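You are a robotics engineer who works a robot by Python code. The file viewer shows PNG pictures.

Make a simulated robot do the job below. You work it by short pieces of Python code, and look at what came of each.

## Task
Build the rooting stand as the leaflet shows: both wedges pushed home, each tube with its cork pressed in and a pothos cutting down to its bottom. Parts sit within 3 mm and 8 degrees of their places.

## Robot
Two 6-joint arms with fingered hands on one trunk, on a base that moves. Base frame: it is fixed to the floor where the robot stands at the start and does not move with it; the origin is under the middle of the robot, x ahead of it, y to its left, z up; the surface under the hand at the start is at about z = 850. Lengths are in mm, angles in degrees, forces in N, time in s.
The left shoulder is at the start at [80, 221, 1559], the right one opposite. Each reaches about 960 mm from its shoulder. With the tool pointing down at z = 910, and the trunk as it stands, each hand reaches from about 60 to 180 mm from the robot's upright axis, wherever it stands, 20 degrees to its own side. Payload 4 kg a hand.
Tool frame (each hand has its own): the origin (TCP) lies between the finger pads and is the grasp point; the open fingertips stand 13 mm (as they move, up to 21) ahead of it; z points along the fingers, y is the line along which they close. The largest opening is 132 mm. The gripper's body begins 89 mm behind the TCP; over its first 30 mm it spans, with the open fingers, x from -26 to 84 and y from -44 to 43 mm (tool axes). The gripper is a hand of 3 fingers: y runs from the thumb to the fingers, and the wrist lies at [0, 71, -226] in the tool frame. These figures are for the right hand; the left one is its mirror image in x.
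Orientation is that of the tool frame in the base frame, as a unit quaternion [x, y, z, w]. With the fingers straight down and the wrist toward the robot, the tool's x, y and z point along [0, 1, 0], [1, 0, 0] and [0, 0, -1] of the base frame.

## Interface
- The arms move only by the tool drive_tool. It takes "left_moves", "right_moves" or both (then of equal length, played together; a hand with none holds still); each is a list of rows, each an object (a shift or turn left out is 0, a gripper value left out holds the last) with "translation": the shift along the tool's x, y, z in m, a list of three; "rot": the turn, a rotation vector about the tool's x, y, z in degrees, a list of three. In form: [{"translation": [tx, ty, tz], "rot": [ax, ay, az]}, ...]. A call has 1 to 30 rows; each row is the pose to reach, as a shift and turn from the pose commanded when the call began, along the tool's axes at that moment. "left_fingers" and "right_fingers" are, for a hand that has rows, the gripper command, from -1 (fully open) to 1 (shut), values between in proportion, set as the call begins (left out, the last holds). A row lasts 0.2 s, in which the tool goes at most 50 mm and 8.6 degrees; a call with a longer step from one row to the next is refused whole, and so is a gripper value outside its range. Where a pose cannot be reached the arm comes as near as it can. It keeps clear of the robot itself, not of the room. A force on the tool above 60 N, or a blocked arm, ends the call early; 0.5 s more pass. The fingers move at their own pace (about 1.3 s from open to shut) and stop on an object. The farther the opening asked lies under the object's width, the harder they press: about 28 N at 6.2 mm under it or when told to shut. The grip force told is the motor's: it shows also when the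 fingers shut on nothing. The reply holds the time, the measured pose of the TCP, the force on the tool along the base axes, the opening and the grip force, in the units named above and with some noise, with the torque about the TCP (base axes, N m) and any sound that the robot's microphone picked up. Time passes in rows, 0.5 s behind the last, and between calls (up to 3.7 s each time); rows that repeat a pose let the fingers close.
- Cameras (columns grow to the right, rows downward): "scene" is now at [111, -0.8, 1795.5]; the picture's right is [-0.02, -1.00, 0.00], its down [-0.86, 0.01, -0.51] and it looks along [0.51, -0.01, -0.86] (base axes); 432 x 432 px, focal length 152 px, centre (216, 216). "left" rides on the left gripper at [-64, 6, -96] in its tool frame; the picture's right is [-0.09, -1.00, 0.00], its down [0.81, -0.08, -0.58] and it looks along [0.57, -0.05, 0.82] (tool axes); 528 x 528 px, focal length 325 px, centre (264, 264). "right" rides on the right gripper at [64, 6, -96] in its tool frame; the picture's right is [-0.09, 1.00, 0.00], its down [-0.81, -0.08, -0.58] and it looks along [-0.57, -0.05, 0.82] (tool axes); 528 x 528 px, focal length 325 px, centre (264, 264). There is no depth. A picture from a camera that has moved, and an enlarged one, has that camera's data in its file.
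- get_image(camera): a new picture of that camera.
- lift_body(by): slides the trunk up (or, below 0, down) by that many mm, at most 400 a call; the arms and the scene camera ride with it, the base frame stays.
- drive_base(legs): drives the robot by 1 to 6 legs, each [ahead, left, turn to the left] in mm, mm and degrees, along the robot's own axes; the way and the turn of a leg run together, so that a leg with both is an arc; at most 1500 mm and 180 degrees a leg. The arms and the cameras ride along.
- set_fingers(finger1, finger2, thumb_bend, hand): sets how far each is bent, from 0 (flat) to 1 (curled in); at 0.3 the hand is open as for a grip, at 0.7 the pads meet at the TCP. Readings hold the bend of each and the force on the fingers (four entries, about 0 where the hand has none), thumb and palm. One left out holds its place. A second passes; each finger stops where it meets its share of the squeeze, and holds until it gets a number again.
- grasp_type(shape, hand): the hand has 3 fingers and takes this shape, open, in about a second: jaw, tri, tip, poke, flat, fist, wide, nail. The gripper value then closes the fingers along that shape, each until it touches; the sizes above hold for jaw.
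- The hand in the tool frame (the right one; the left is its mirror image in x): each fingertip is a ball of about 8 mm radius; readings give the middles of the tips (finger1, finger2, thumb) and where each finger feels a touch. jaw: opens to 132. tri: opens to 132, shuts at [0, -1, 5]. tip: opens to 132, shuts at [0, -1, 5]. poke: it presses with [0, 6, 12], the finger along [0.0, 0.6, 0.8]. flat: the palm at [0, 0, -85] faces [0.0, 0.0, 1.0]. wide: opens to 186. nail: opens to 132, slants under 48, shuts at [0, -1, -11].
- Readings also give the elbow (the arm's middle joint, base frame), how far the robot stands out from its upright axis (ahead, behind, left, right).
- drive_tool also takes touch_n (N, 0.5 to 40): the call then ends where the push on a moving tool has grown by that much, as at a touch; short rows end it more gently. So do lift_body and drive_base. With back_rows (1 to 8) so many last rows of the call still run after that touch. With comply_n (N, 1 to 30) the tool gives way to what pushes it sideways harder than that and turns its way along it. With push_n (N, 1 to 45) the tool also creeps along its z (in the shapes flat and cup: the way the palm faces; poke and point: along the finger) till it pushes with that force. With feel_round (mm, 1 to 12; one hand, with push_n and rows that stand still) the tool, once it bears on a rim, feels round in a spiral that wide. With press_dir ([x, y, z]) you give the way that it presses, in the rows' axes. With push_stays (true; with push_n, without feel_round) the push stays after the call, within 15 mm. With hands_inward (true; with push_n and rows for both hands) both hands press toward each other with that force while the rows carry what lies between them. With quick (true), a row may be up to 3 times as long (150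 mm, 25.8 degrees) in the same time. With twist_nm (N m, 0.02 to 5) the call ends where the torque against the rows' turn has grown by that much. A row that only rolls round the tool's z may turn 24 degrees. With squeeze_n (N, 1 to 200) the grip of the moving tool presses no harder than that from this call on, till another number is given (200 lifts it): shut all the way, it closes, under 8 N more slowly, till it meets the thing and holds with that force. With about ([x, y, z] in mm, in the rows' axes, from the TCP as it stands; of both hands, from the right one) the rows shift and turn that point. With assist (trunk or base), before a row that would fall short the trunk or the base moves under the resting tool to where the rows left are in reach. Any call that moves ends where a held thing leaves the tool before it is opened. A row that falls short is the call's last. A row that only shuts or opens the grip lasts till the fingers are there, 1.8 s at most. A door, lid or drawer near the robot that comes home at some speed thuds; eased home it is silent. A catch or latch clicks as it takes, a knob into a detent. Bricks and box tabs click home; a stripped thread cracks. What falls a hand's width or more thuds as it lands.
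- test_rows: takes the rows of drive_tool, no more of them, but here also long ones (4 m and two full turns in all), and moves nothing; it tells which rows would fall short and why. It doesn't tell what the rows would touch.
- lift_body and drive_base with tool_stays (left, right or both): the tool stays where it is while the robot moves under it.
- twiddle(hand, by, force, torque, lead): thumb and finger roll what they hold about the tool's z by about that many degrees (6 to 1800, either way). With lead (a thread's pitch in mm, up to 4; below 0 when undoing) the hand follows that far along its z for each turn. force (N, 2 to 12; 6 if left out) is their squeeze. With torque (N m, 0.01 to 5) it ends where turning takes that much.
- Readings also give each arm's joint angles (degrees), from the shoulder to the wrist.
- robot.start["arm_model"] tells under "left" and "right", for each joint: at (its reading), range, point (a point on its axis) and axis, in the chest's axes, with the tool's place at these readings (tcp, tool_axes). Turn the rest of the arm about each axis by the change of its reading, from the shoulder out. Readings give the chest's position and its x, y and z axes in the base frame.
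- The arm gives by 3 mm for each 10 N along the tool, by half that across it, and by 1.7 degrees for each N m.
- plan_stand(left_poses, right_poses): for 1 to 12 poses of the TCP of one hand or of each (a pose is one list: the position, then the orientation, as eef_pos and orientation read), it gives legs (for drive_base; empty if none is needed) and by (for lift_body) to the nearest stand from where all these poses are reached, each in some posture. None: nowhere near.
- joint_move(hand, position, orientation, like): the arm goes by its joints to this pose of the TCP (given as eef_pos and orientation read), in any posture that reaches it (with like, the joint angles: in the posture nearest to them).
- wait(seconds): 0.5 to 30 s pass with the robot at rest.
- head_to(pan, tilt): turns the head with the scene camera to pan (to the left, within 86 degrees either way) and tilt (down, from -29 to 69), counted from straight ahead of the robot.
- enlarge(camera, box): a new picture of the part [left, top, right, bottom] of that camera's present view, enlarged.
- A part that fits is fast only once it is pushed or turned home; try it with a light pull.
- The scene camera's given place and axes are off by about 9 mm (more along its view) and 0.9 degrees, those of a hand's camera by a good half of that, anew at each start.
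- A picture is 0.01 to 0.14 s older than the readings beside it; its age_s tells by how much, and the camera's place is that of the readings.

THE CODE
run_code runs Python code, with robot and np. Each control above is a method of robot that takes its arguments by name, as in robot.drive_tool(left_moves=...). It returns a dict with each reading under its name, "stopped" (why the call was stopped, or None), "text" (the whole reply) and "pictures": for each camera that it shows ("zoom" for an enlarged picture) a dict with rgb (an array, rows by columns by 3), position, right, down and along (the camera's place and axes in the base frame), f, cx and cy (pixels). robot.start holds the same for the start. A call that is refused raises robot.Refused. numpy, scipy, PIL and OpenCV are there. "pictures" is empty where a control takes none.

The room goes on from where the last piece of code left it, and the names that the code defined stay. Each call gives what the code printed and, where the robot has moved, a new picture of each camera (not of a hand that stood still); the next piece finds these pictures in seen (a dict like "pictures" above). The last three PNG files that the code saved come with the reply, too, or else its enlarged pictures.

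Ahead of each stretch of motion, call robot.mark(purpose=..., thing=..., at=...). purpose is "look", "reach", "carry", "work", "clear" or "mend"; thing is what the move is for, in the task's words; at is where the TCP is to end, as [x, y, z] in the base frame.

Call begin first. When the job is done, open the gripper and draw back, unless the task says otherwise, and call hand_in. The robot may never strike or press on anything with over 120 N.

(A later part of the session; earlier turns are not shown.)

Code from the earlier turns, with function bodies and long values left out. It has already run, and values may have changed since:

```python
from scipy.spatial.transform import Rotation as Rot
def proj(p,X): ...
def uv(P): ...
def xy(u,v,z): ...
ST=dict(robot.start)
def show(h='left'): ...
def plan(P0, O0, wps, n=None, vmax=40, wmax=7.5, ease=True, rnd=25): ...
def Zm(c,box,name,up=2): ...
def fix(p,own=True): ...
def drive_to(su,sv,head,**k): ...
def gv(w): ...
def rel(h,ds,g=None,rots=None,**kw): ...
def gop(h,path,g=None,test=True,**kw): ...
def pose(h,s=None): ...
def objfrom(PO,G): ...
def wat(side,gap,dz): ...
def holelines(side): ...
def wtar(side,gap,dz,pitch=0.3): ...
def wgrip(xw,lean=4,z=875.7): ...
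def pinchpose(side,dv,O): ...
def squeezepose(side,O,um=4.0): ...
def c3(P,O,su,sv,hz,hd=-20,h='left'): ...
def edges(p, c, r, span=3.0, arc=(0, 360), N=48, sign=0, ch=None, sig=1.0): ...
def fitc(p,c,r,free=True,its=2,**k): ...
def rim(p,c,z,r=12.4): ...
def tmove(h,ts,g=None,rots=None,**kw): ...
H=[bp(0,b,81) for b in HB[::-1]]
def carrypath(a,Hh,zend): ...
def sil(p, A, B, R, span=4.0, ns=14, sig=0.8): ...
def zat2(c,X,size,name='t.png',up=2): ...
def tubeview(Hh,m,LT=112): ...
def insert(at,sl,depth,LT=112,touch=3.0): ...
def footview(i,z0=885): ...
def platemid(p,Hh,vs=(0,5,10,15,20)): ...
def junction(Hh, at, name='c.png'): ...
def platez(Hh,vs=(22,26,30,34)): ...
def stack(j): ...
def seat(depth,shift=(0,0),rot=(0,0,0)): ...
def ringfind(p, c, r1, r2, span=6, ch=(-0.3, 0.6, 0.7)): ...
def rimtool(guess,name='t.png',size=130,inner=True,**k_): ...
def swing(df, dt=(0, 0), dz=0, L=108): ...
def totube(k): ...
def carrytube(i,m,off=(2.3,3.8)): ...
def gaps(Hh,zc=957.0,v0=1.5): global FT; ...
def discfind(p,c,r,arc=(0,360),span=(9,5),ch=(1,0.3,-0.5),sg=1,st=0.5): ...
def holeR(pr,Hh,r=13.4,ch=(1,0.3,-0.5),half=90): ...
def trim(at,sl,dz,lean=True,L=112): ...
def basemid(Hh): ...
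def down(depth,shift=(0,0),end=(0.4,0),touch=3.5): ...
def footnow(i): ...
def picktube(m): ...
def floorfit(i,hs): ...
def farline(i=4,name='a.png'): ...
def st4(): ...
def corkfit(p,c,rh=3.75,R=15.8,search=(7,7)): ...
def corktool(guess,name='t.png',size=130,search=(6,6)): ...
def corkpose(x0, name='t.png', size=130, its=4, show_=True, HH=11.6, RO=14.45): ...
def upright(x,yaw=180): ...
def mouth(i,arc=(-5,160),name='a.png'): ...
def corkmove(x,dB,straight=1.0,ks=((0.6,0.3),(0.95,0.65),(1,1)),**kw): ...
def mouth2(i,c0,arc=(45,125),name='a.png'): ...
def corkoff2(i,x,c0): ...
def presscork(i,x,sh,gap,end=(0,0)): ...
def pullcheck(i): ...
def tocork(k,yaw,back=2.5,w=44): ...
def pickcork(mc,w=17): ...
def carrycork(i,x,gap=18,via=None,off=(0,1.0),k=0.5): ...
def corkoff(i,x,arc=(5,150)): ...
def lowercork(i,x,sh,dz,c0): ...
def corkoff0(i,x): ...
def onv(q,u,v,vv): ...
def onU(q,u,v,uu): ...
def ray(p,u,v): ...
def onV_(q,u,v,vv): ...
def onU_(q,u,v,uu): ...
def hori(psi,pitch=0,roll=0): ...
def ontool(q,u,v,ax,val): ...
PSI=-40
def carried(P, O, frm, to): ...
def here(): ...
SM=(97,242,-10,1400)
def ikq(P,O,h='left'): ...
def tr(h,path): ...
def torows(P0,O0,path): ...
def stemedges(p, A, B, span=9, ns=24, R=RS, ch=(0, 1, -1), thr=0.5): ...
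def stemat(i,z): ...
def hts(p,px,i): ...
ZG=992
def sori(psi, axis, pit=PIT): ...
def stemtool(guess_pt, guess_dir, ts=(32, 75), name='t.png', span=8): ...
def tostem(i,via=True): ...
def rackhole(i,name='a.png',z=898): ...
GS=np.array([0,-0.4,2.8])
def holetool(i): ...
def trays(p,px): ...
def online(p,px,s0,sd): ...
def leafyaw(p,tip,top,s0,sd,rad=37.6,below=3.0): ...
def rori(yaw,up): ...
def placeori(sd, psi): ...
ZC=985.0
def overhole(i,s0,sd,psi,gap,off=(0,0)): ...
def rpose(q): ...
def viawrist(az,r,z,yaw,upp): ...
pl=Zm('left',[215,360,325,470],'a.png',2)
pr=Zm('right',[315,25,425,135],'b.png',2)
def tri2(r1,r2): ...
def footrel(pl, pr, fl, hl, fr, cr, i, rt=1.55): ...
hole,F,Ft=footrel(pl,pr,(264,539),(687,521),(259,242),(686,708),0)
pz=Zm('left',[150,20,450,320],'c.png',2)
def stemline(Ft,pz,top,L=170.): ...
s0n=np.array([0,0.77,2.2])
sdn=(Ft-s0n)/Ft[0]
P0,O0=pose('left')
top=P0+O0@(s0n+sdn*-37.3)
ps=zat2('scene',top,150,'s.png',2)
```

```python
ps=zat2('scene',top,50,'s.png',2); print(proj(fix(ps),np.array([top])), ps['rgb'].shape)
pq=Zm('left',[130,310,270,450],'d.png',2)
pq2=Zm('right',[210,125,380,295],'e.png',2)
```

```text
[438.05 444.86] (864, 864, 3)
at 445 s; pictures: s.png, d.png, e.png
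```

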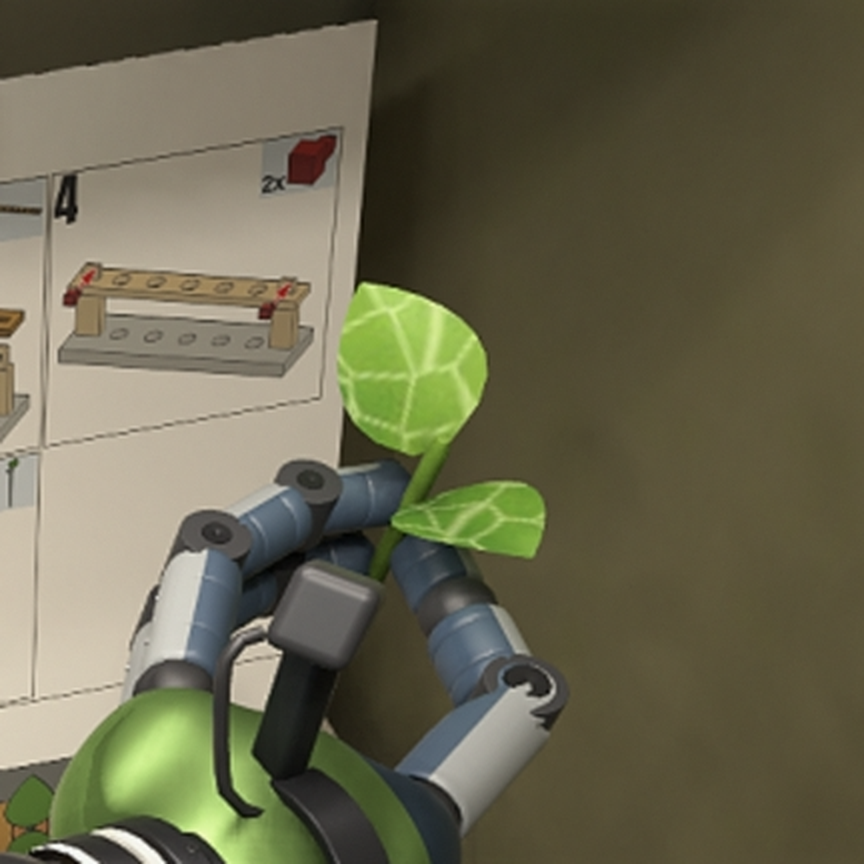

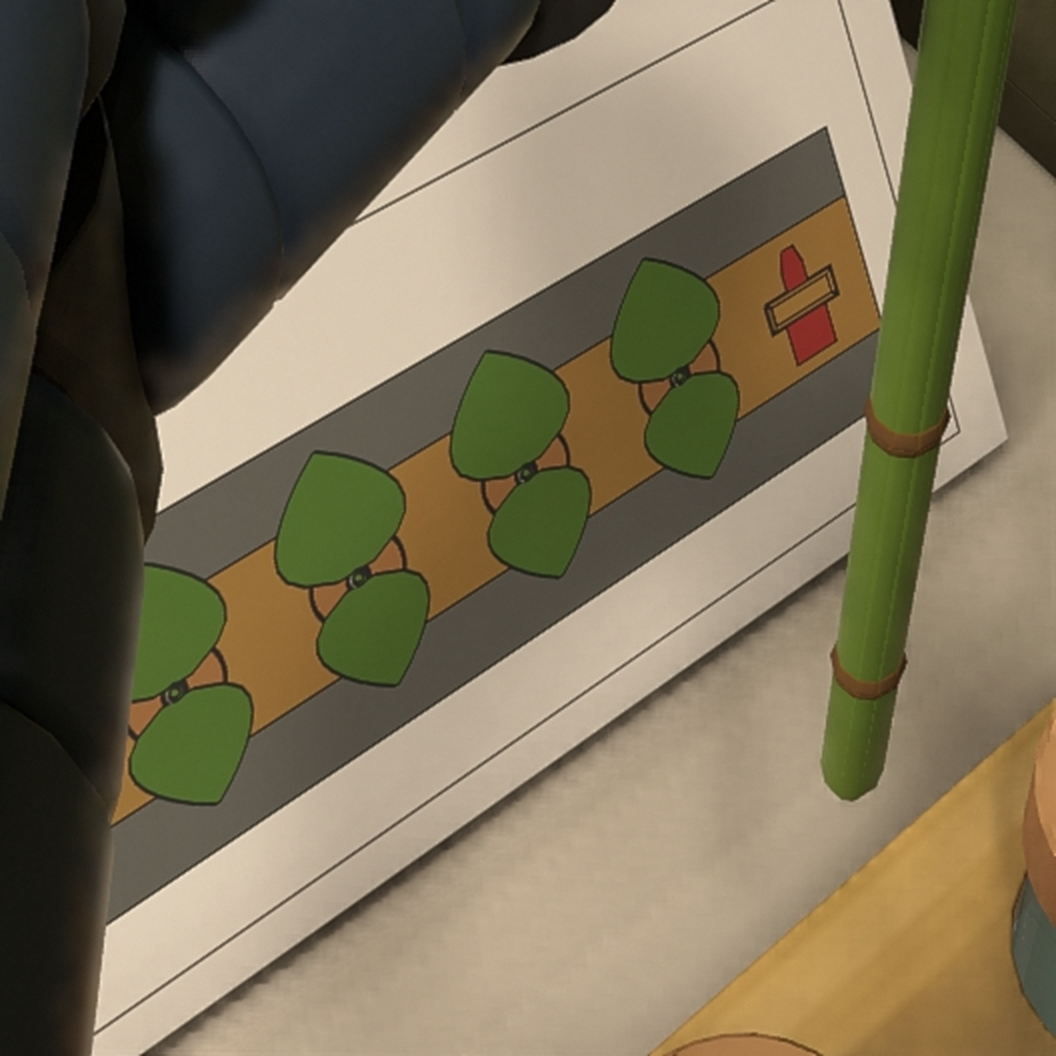

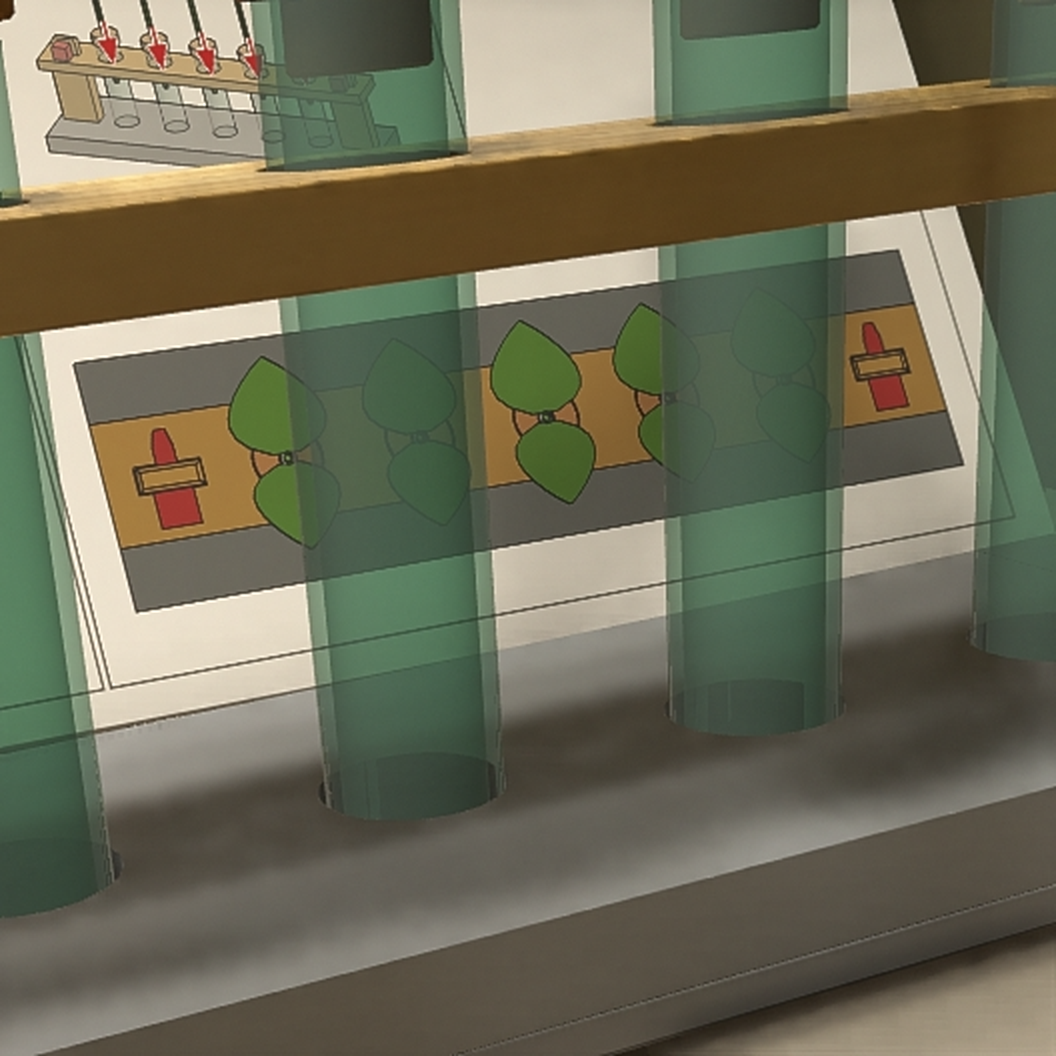

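```python
def leaves2(pz,ps,L,S,s0,sd):
    # L,S: pixels of (top, small tip, big tip) in the left and the head picture
    P0,O0=pz['tcp']; t,_=online(pz,L[0],s0,sd); top=P0+O0@(s0+sd*t); qs=fix(ps); o,d=ray(qs,*S[0]); w=(top-o)/np.linalg.norm(top-o); R_=Rot.from_rotvec(np.cross(d/np.linalg.norm(d),w)).as_matrix()
    a=sd/np.linalg.norm(sd); out=[]
    for l,s,sg in zip(L[1:],S[1:],(-1,1)):
        o,d=ray(qs,*s); X,e=tri2(ray(fix(pz),*l),(o,R_@d)); x=O0.T@(X-top); h=x@a; rv=x-h*a; out.append(rv)
        print('yaw',round(np.degrees(np.arctan2(sg*rv[1],sg*rv[2])),1),'r',np.linalg.norm(rv).round(1),'below top',h.round(1),'miss',round(e,2))
    rv=out[1]-out[0]; print('tip to tip',round(np.degrees(np.arctan2(rv[1],rv[2])),1))
leaves2(pz,ps,[(477,410),(925,640),(98,101)],[(440,445),(534,557),(363,284)],s0n,sdn)
```

```text
yaw 56.4 r 37.0 below top 4.3 miss 1.16
yaw 50.8 r 43.7 below top -12.3 miss 1.31
tip to tip 53.4
at 445 s; pictures: none, as the robot has not moved
```

```python
s0,sd,LF=s0n,sdn.copy(),float(Ft[0]); PS=-51.5
def overpt(hole,s0,sd,LF,psi,gap):
    O=placeori(sd,psi); return hole+[0,0,gap]-O@(s0+sd*LF),O
T,O=overpt(hole,s0,sd,LF,PS,11); P0,O0=pose('left')
path=plan(P0,O0,[(T+[0,0,12],O),(T,O)],n=6,rnd=10)
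print(uv(T).round(1)); print(tr('left',path+[(T-[0,0,k],O) for k in (40,80,125)]))
gop('left',path)
def look2(i,hole,size=60):
    pl=zat2('left',hole+[0,0,5],size,'a.png',2); pr=zat2('right',hole+[0,0,5],size,'b.png',2); return pl,pr
pl,pr=look2(0,hole,88)
```

```text
[ 569.2 -312.4 1131.3]
every row is in reach
t=446.5 stop=None left uvz=[ 570.11 -311.33 1130.95] F=[0.15 0.42 0.2 ] M=[ 0.03 -0.02  0.01] gap=1.2 grip=6.7 q=[-45.7, 21.7, 0.0, 89.8, 54.1, -40.9, 45.7] z=[ 0.62 -0.78 -0.11] y=[ 0.78  0.62 -0.01]
at 447 s; pictures: scene, left, a.png, b.png
```

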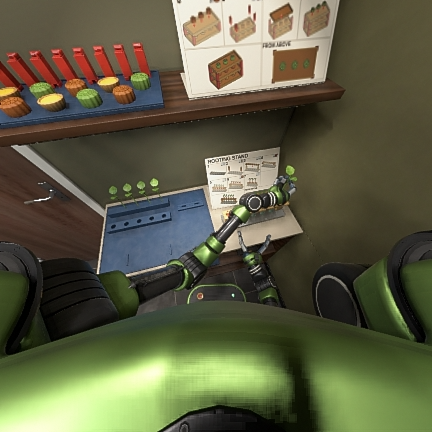

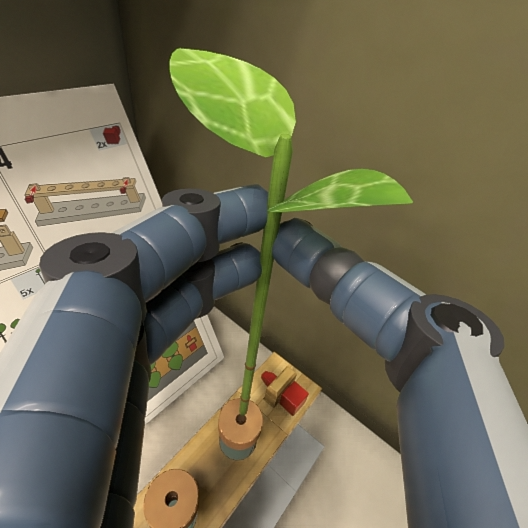

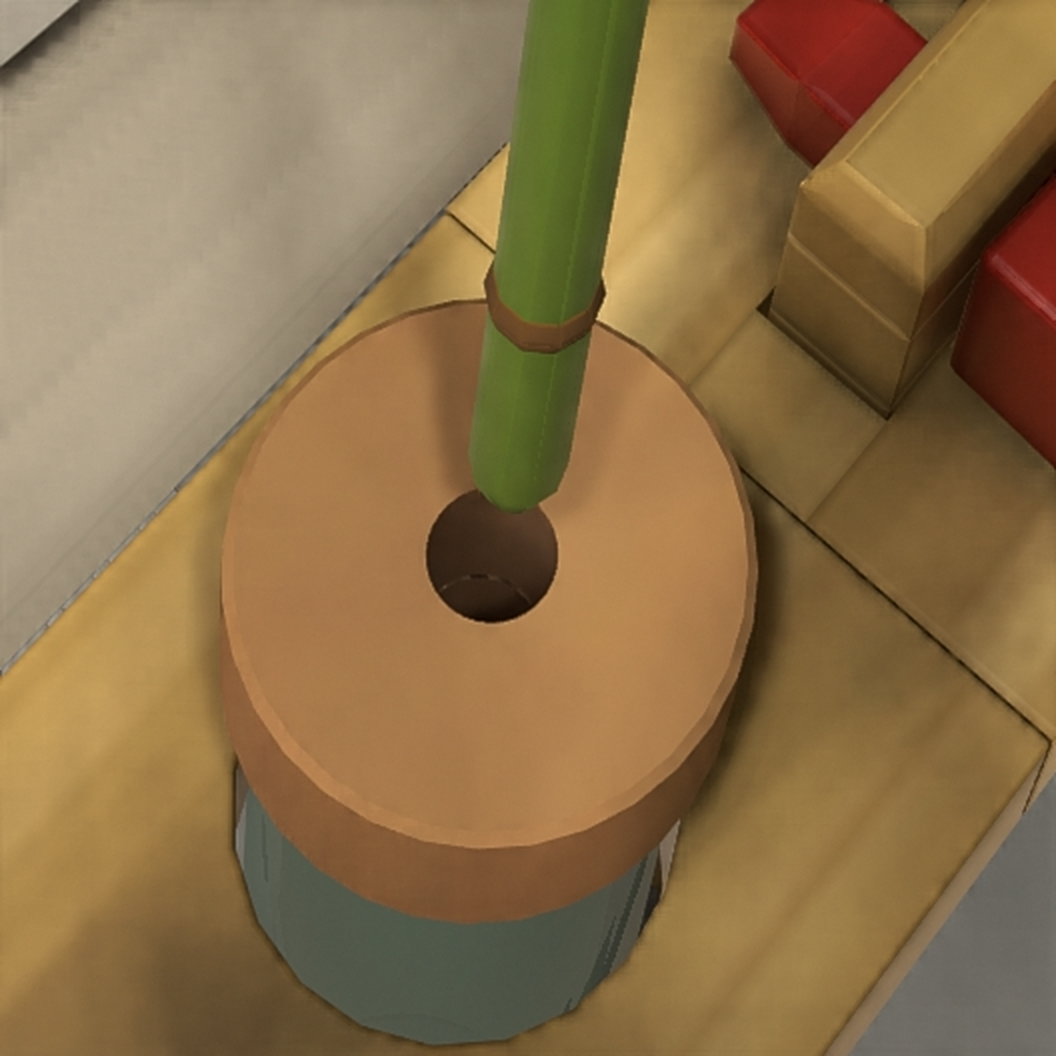

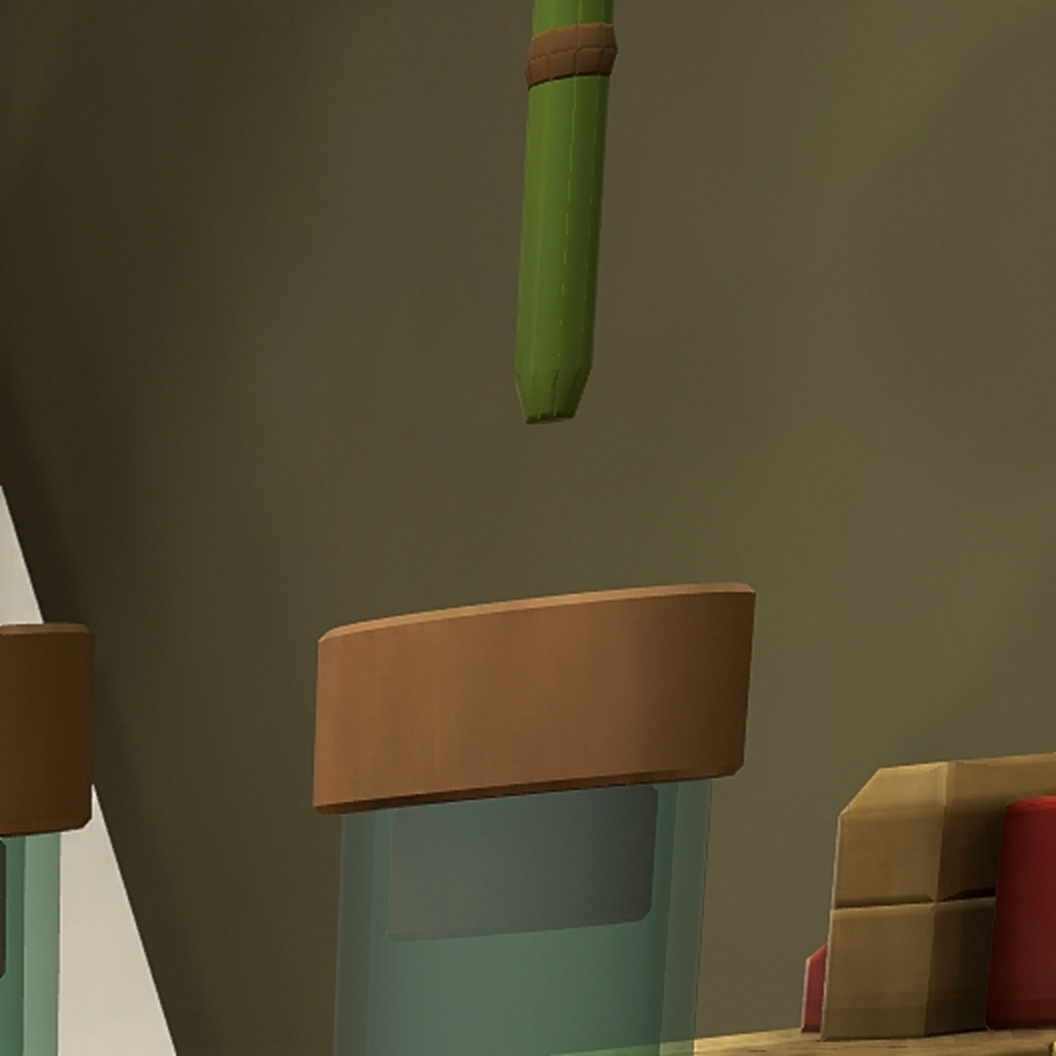

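```python
hole,F,Ft=footrel(pl,pr,(516,514),(492,555),(551,420),(537,612),0)
```

```text
hole [ 572.97 -313.06  985.  ] foot [ 571.65 -312.48  996.89] miss 0.27 right cam off 0.39
hole-foot [  1.32  -0.58 -11.89] foot in tool [132.95   1.86  17.25]
at 447 s; pictures: none, as the robot has not moved
```

```python
rel('left',[(0.9,-0.4,-4),(1.3,-0.6,-8),(1.3,-0.6,-10.3)])
pl,pr=look2(0,hole,88)
```

```text
t=447.5 stop=None left uvz=[ 570.22 -312.73 1121.9 ] F=[ 0.62 -0.12 -0.2 ] M=[-0.01  0.03 -0.02] gap=1.2 grip=7.1 q=[-45.6, 21.6, 0.0, 88.2, 55.9, -40.1, 43.4] z=[ 0.62 -0.78 -0.12] y=[ 0.78  0.62 -0.01]
at 447 s; pictures: scene, left, a.png, b.png
```

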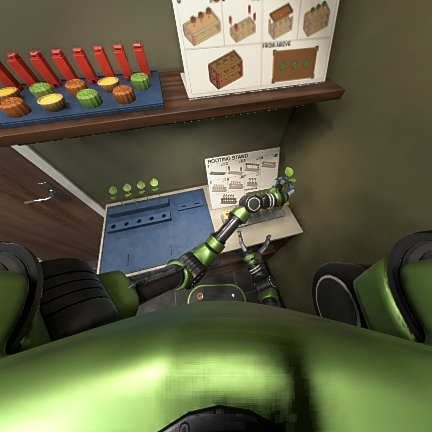

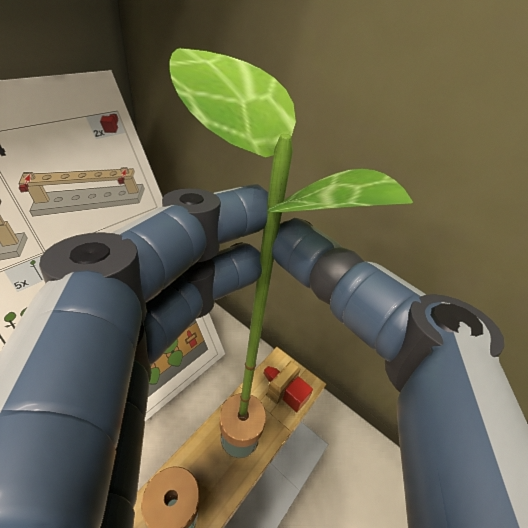

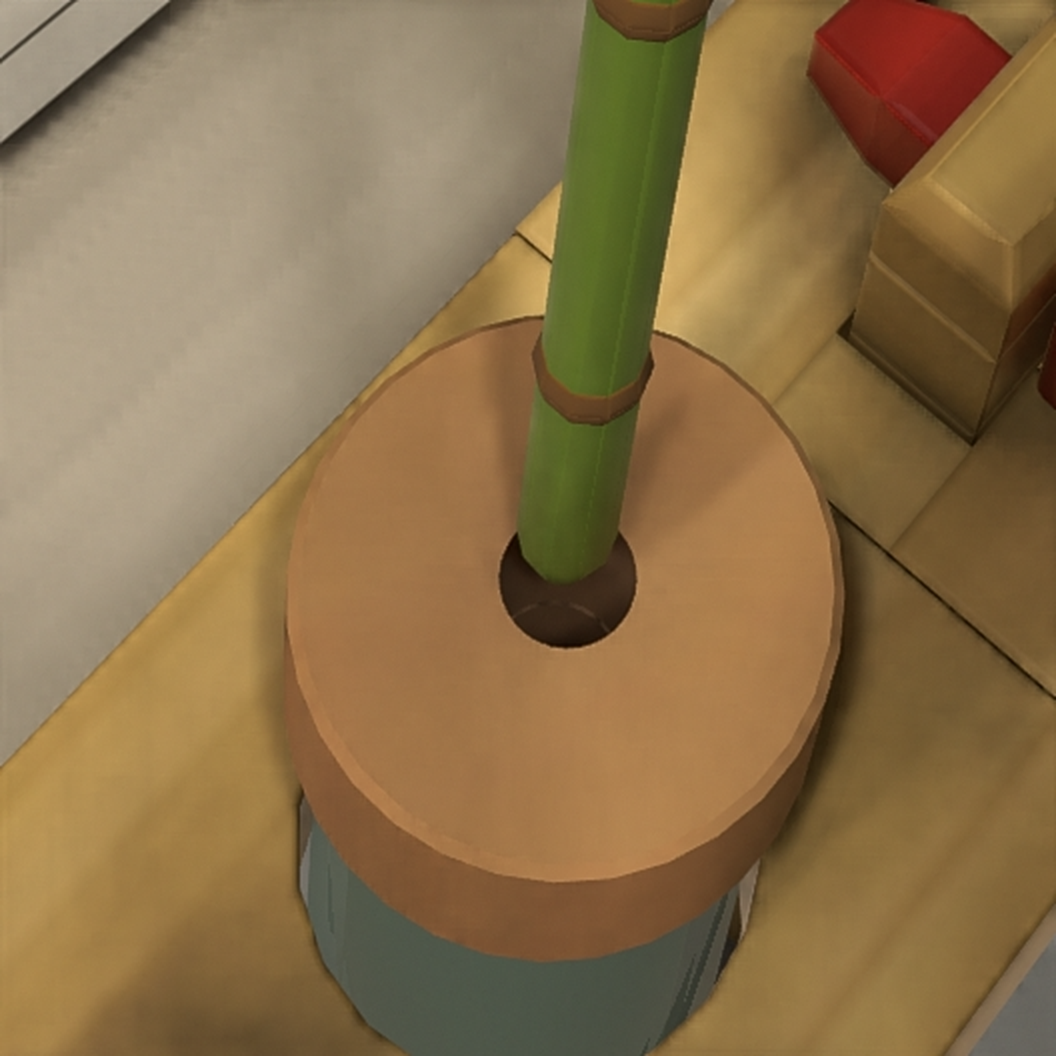

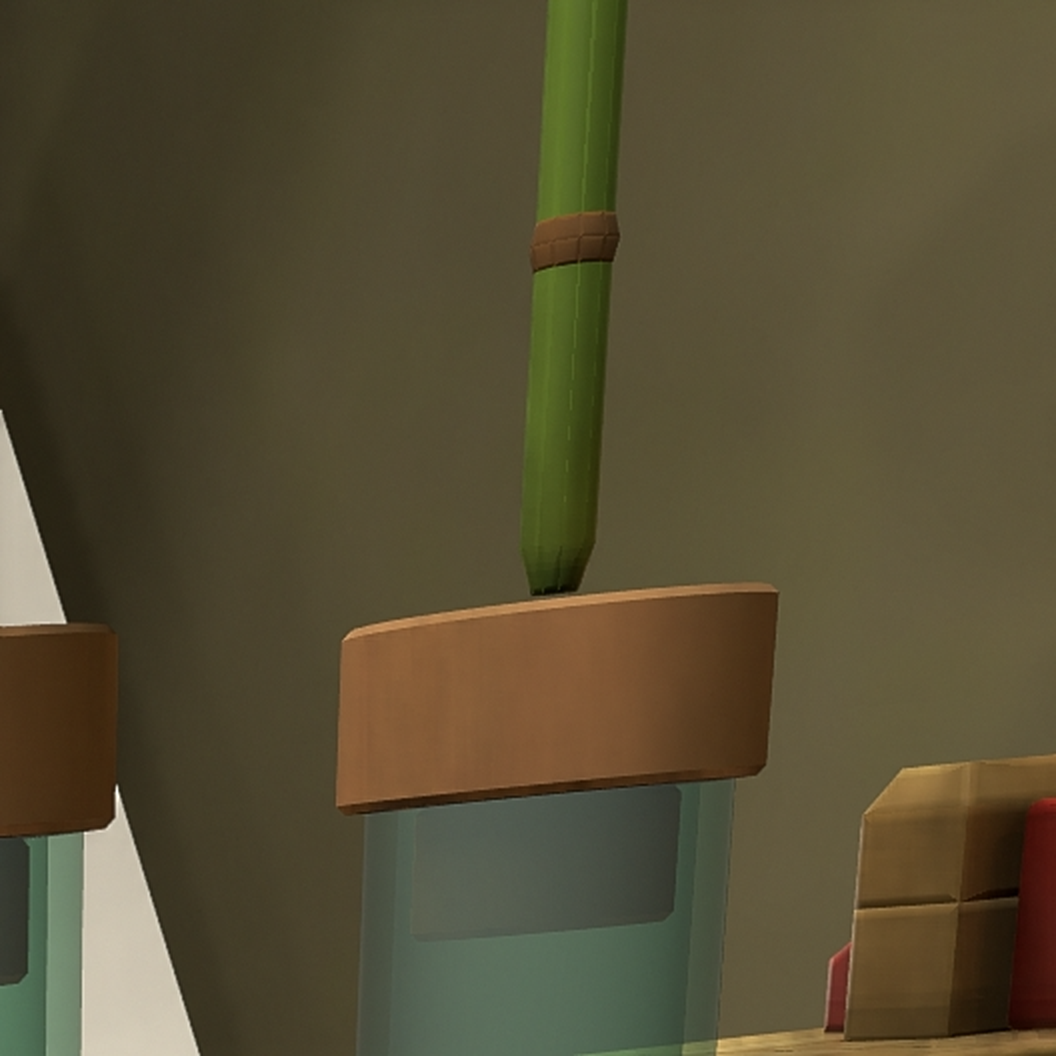

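```python
hole,F,Ft=footrel(pl,pr,(565,585),(568,579),(555,593),(560,612),0)
robot.mark(purpose='carry',thing='pothos cutting',at=xy(570,-312.5,1010).tolist())
d=uv(hole-F)[:2]*0.6
rel('left',[(d[0],d[1],-z) for z in (2,6,11,16,21,26,31,36,41,46,51,56,61,66,71,76,81,86,91,96)],touch_n=2.5)
pl=zat2('left',hole+[0,0,5],170,'a.png',2); pr=Zm('right',[200,0,460,260],'b.png',2)
```

```text
hole [ 571.25 -314.    985.  ] foot [ 571.82 -314.41  986.32] miss 0.33 right cam off 0.05
hole-foot [-0.57  0.41 -1.32] foot in tool [134.38   1.76  18.13]
t=452.0 stop=None left uvz=[ 572.15 -313.05 1024.66] F=[-0.42 -0.66 -0.1 ] M=[0.02 0.02 0.  ] gap=1.1 grip=6.9 q=[-45.5, 20.1, 0.0, 74.2, 75.0, -33.6, 19.8] z=[ 0.62 -0.78 -0.12] y=[ 0.78  0.62 -0.01]
at 452 s; pictures: scene, left, a.png, b.png
```

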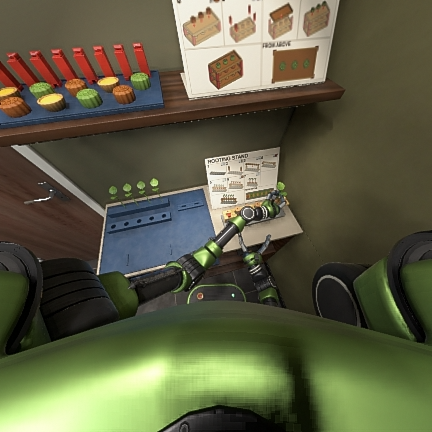

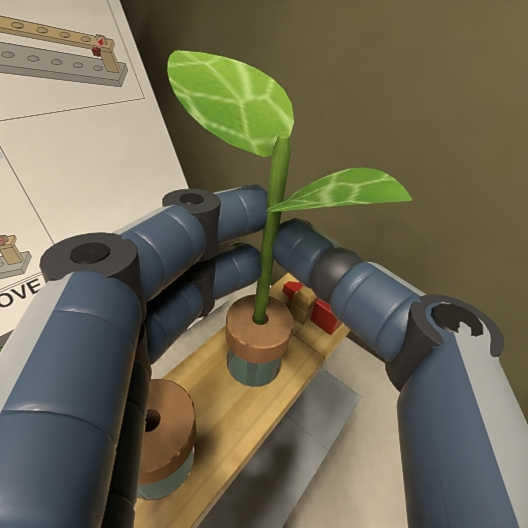

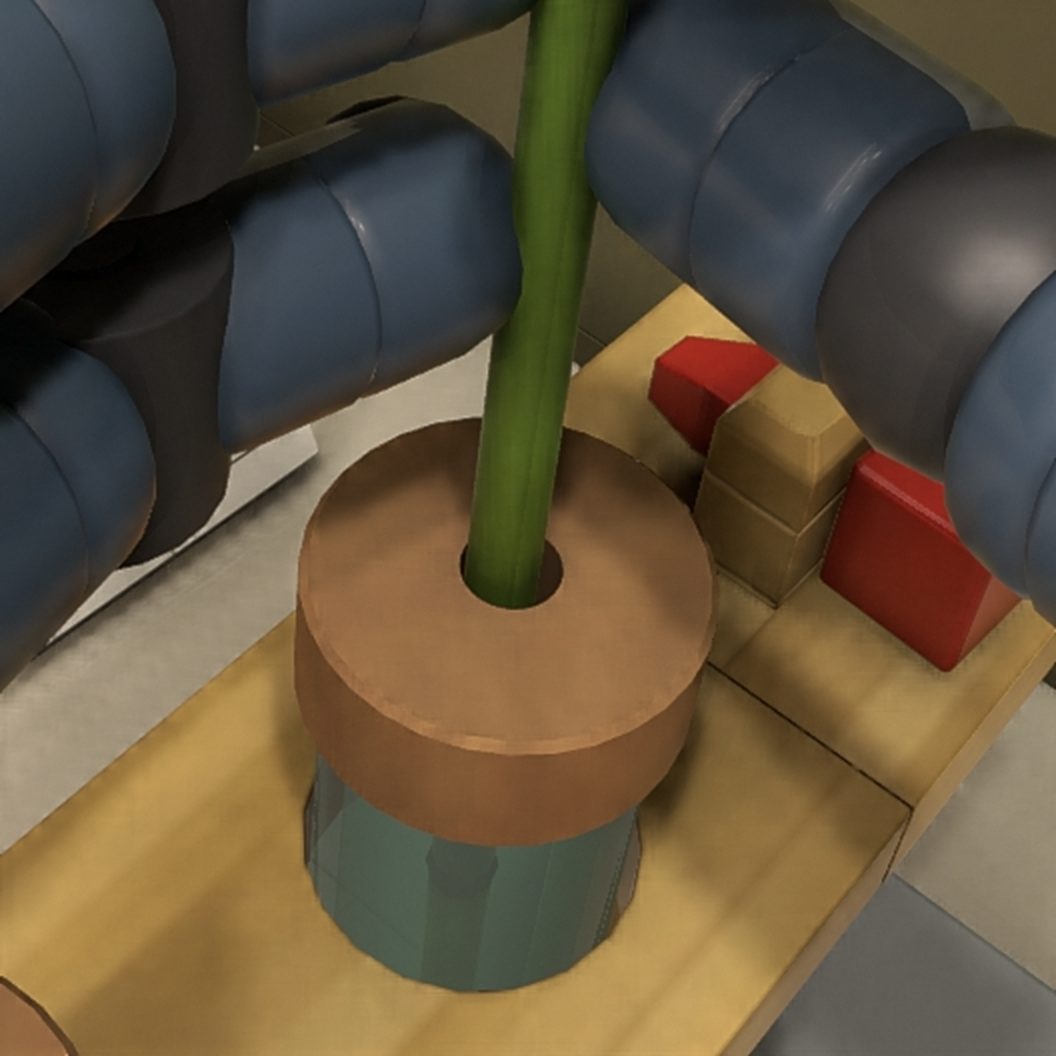

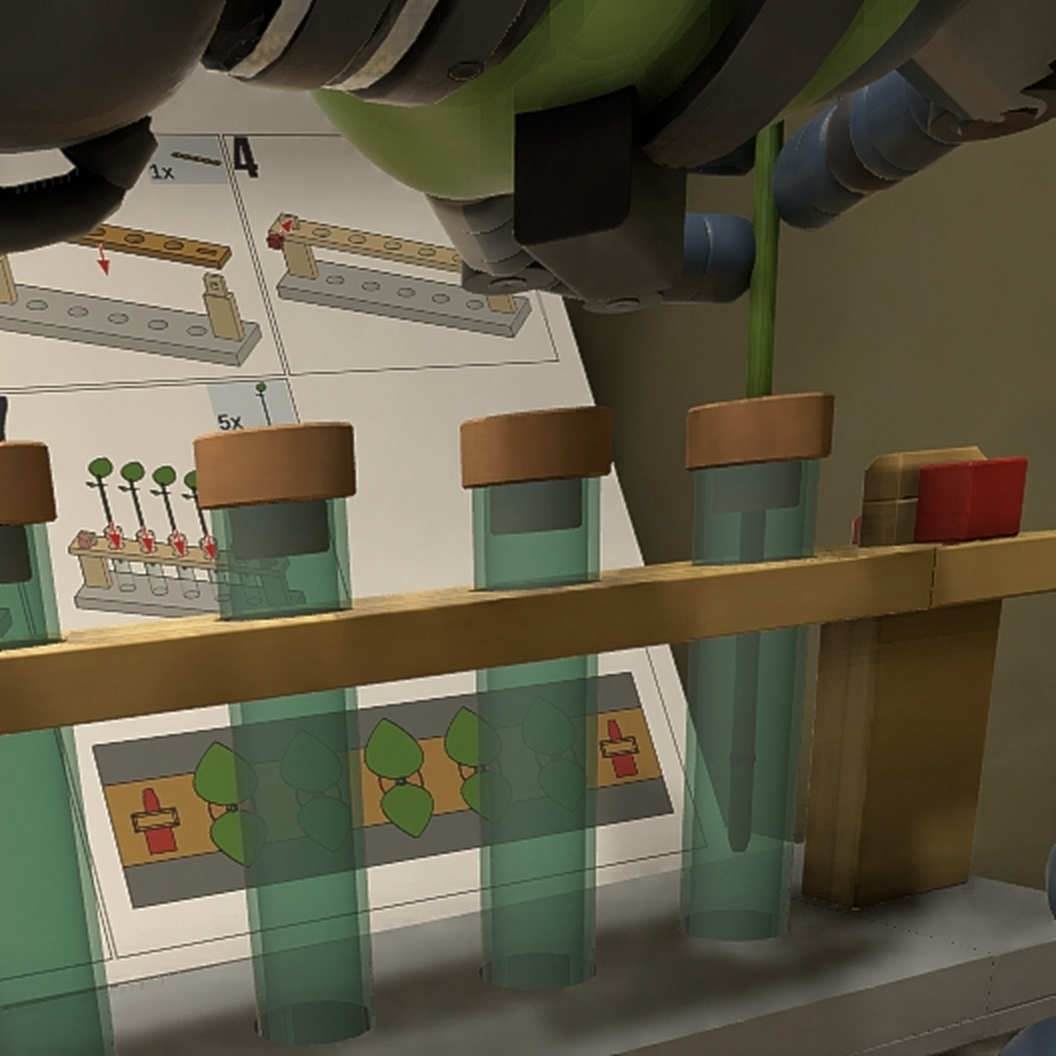

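```python
rel('left',[(0,-0.3,-5),(-0.1,-0.6,-10),(-0.1,-0.7,-14),(-0.1,-0.7,-16)],touch_n=2.5)
robot.mark(purpose='clear',thing='pothos cutting',at=pose('left')[0].tolist())
tmove('left',[(0,0,0)],g=gv(22))
pl=Zm('left',[120,20,460,360],'a.png',2); pr=Zm('right',[200,0,460,260],'b.png',2)
```

```text
t=453.3 stop=None left uvz=[ 571.46 -312.51 1008.42] F=[-0.09 -0.11  1.3 ] M=[0.03 0.02 0.  ] gap=1.1 grip=7.0 q=[-45.5, 20.3, 0.0, 71.3, 79.0, -33.0, 15.0] z=[ 0.62 -0.78 -0.12] y=[ 0.78  0.62 -0.01]
t=454.5 stop=None left uvz=[ 571.48 -312.61 1008.44] F=[-0.93  0.18  0.3 ] M=[-0.03  0.01  0.03] gap=22.0 grip=0.1 q=[-45.5, 20.3, 0.0, 71.3, 79.0, -33.0, 15.0] z=[ 0.62 -0.78 -0.12] y=[ 0.78  0.62 -0.01]
at 455 s; pictures: scene, left, a.png, b.png
```

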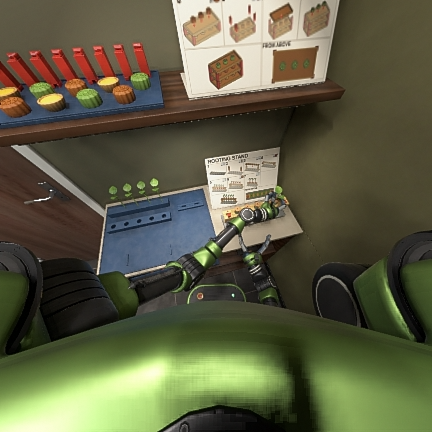

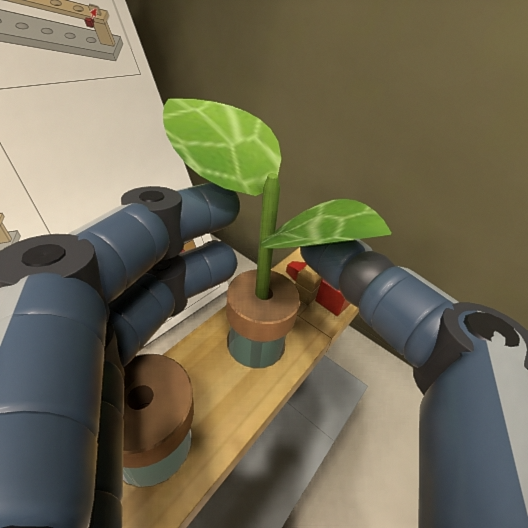

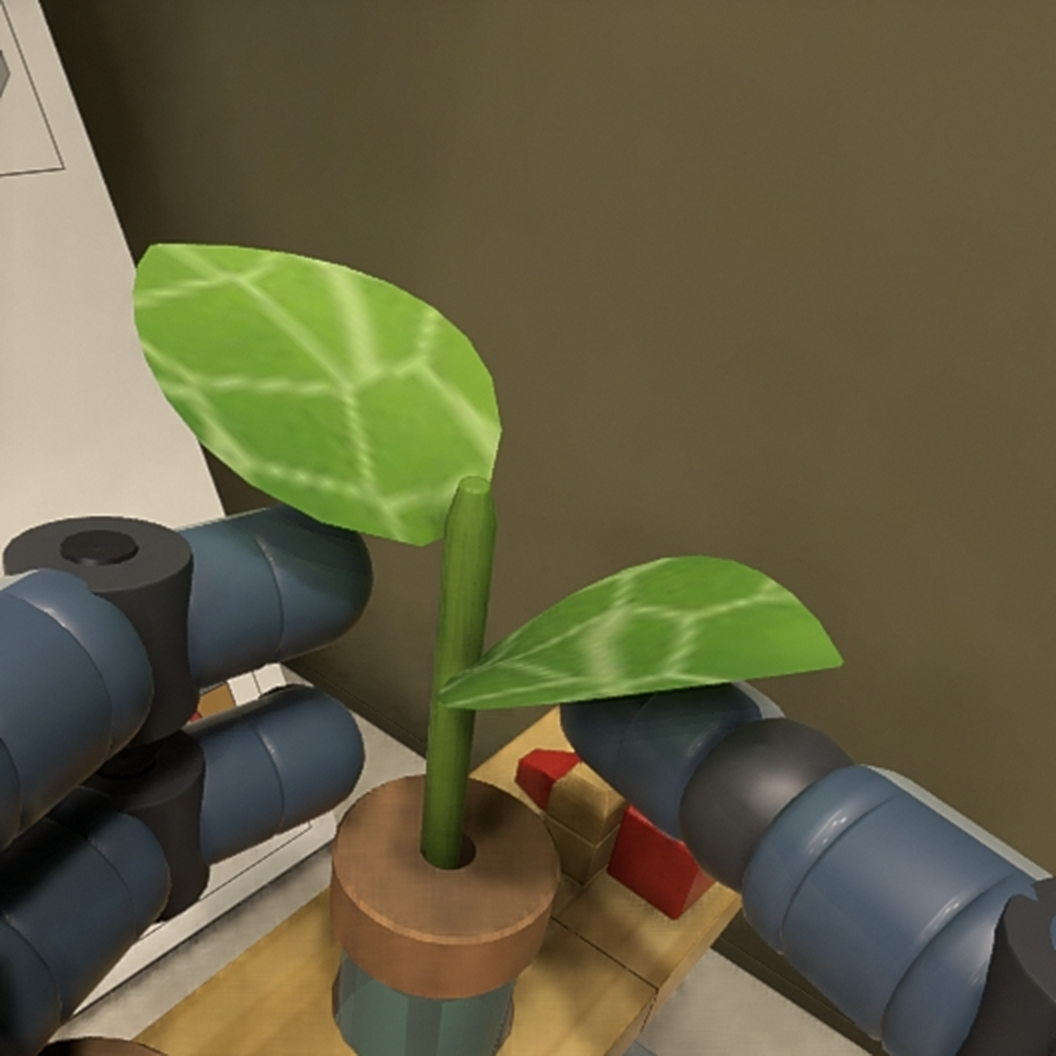

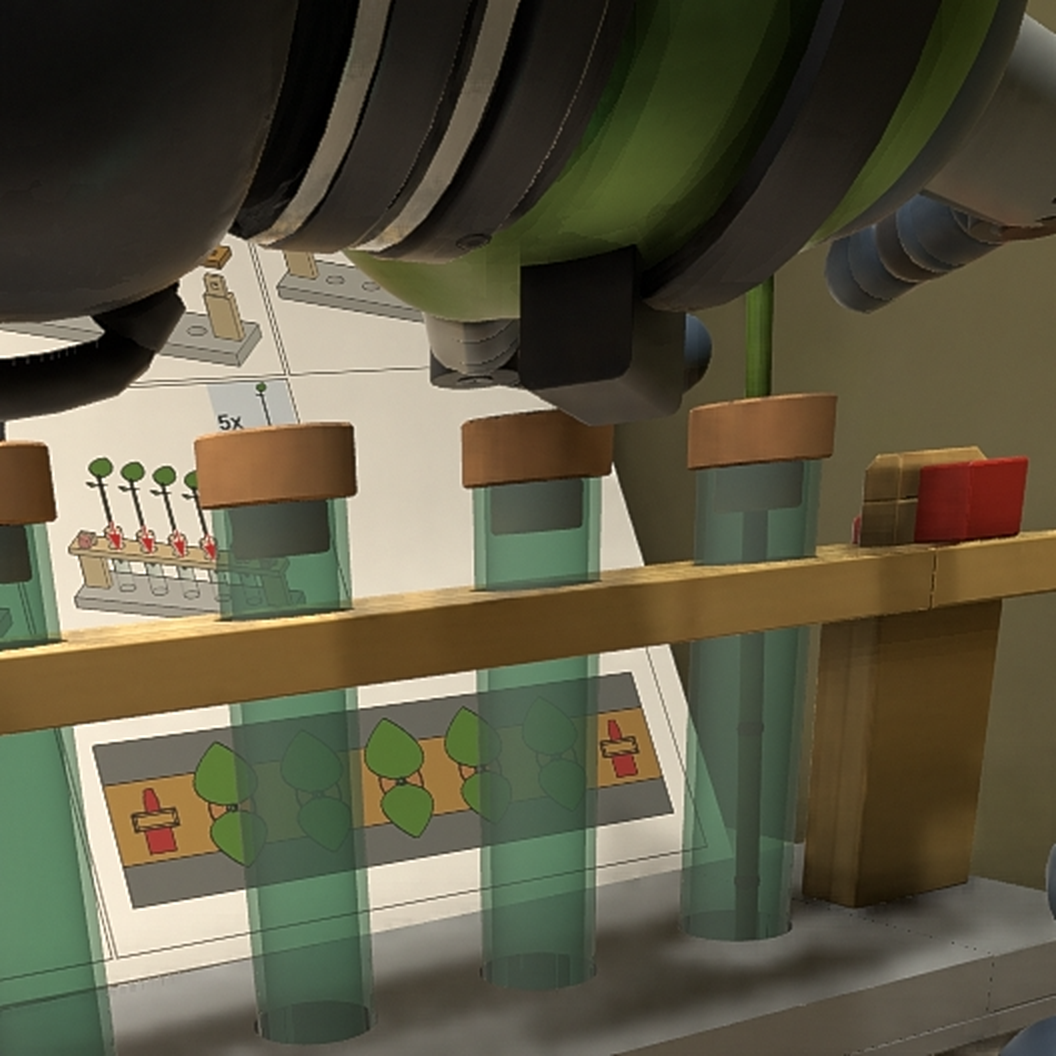

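```python
def onaxis(p,px,i):
    o,d=ray(fix(p),*px); o=uv(o); d=uv(d); c=np.array(H[i][:2]); t=((c-o[:2])@d[:2])/(d[:2]@d[:2]); X=o+t*d; return X.round(1)
print('nodes',onaxis(pr,(745,882),0),onaxis(pr,(750,729),0),'cork top',onaxis(pr,(762,402),0))
print('top',onaxis(pl,(474,485),0), 'cork',onaxis(pl,(448,851),0))
frm=here()
S=stemat(3,ZG); O=sori(PSI,stemat(3,ZG+1)-S); T=xy(*S)-O@GS; print(uv(T))
print('grasp',c3(uv(T),O,SM[0],SM[1],SM[3],SM[2]),'pre',c3(uv(T-38*O[:,2]),O,SM[0],SM[1],SM[3],SM[2]))
for P,ps_ in [((700,500,1000),-32),((700,480,1005),-32),((690,460,1005),-30),((710,520,1000),-32)]:
    print(P,c3(P,hori(ps_,5),SM[0],SM[1],SM[3],SM[2]),carried(P,hori(ps_,5),SM,frm)[0].round())
```

```text
nodes [ 569.9 -316.4  882.2] [ 570.5 -315.7  917.9] cork top [ 571.5 -314.6  985. ]
top [ 574.8 -312.5 1034. ] cork [ 572.1 -314.3  983.5]
[799.34 516.11 992.34]
grasp D659 [40, 26, 60, 84, -110, -1] ok pre D647 [44, 23, 65, 84, -114, 1] NO
(700, 500, 1000) D560 [45, 4, 90, 87, -107, 7] ok [ 714.  362. 1002.]
(700, 480, 1005) D549 [42, 3, 93, 88, -105, 8] ok [ 713.  343. 1007.]
(690, 460, 1005) D529 [40, -2, 98, 87, -101, 9] ok [ 702.  323. 1007.]
(710, 520, 1000) D575 [46, 7, 86, 87, -108, 6] ok [ 726.  382. 1002.]
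at 455 s; pictures: none, as the robot has not moved
```

```python
P0,O0=pose('left'); hz=O0[:,2]*[1,1,0]; hz/=np.linalg.norm(hz)
Ps,Os=carried((700,490,1003),hori(-32,5),SM,here())
robot.mark(purpose='clear',thing='pothos cutting',at=xy(*Ps).tolist())
first=[(P0-hz*s+[0,0,s*0.07],O0) for s in (6,20,40,62)]
path=first+plan(first[-1][0],O0,[(xy(525,-220,1040),hori(-48,6)),(xy(570,0,1045),hori(-42,5)),(xy(*Ps),Os)],ease=False,vmax=42)
# ease the end
last=path[-1]; path=path[:-1]+[(path[-2][0]*0.3+last[0]*0.7,last[1]),last]
print(len(path),tr('left',path)); print([uv(p).round().tolist() for p,o in path])
gop('left',path,g=gv(26))
pr=Zm('right',[280,0,480,200],'b.png',2)
S=stemat(3,ZG); O=sori(PSI,stemat(3,ZG+1)-S); T=xy(*S)-O@GS
robot.mark(purpose='reach',thing='pothos cutting',at=T.tolist())
drive_to(*SM[:3]); show('left'); show('right')
```

```text
21 every row is in reach
[[568.0, -308.0, 1009.0], [559.0, -297.0, 1010.0], [547.0, -281.0, 1011.0], [533.0, -264.0, 1013.0], [528.0, -229.0, 1033.0], [531.0, -190.0, 1041.0], [539.0, -150.0, 1042.0], [548.0, -110.0, 1043.0], [556.0, -69.0, 1043.0], [564.0, -29.0, 1044.0], [575.0, 11.0, 1043.0], [590.0, 49.0, 1039.0], [605.0, 87.0, 1035.0], [621.0, 125.0, 1031.0], [636.0, 163.0, 1026.0], [652.0, 201.0, 1022.0], [667.0, 239.0, 1018.0], [683.0, 277.0, 1013.0], [698.0, 315.0, 1009.0], [709.0, 341.0, 1006.0], [714.0, 353.0, 1005.0]]
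t=459.9 stop=None left uvz=[ 713.12  351.04 1001.88] F=[-0.54  1.04 -0.2 ] M=[-0.01 -0.    0.02] gap=25.9 grip=0.1 q=[43.2, 1.9, 0.0, 93.2, 87.7, -105.6, 7.6] z=[ 0.81 -0.58 -0.08] y=[ 0.58  0.81 -0.  ]
base [ 97.82 249.1    0.  ] -9.899999999999999 None
t=461.9 stop=None left uvz=[ 700.08  491.26 1002.47] F=[ 0.62 -0.12 -0.5 ] M=[-0.    0.01  0.02] gap=25.9 grip=0.0 q=[43.2, 1.9, 0.0, 93.2, 87.7, -105.6, 7.6] z=[ 0.85 -0.53 -0.08] y=[ 0.53  0.85 -0.  ]
t=461.9 stop=None right uvz=[452.85 -13.92 921.83] F=[0.1  0.01 0.5 ] M=[ 0.01 -0.02 -0.01] gap=131.7 grip=0.1 q=[4.7, -37.0, 0.0, 97.2, 133.7, -51.4, -58.5] z=[ 0.92 -0.34  0.21] y=[-0.35 -0.94  0.  ]
at 462 s; pictures: scene, right, left, b.png
```

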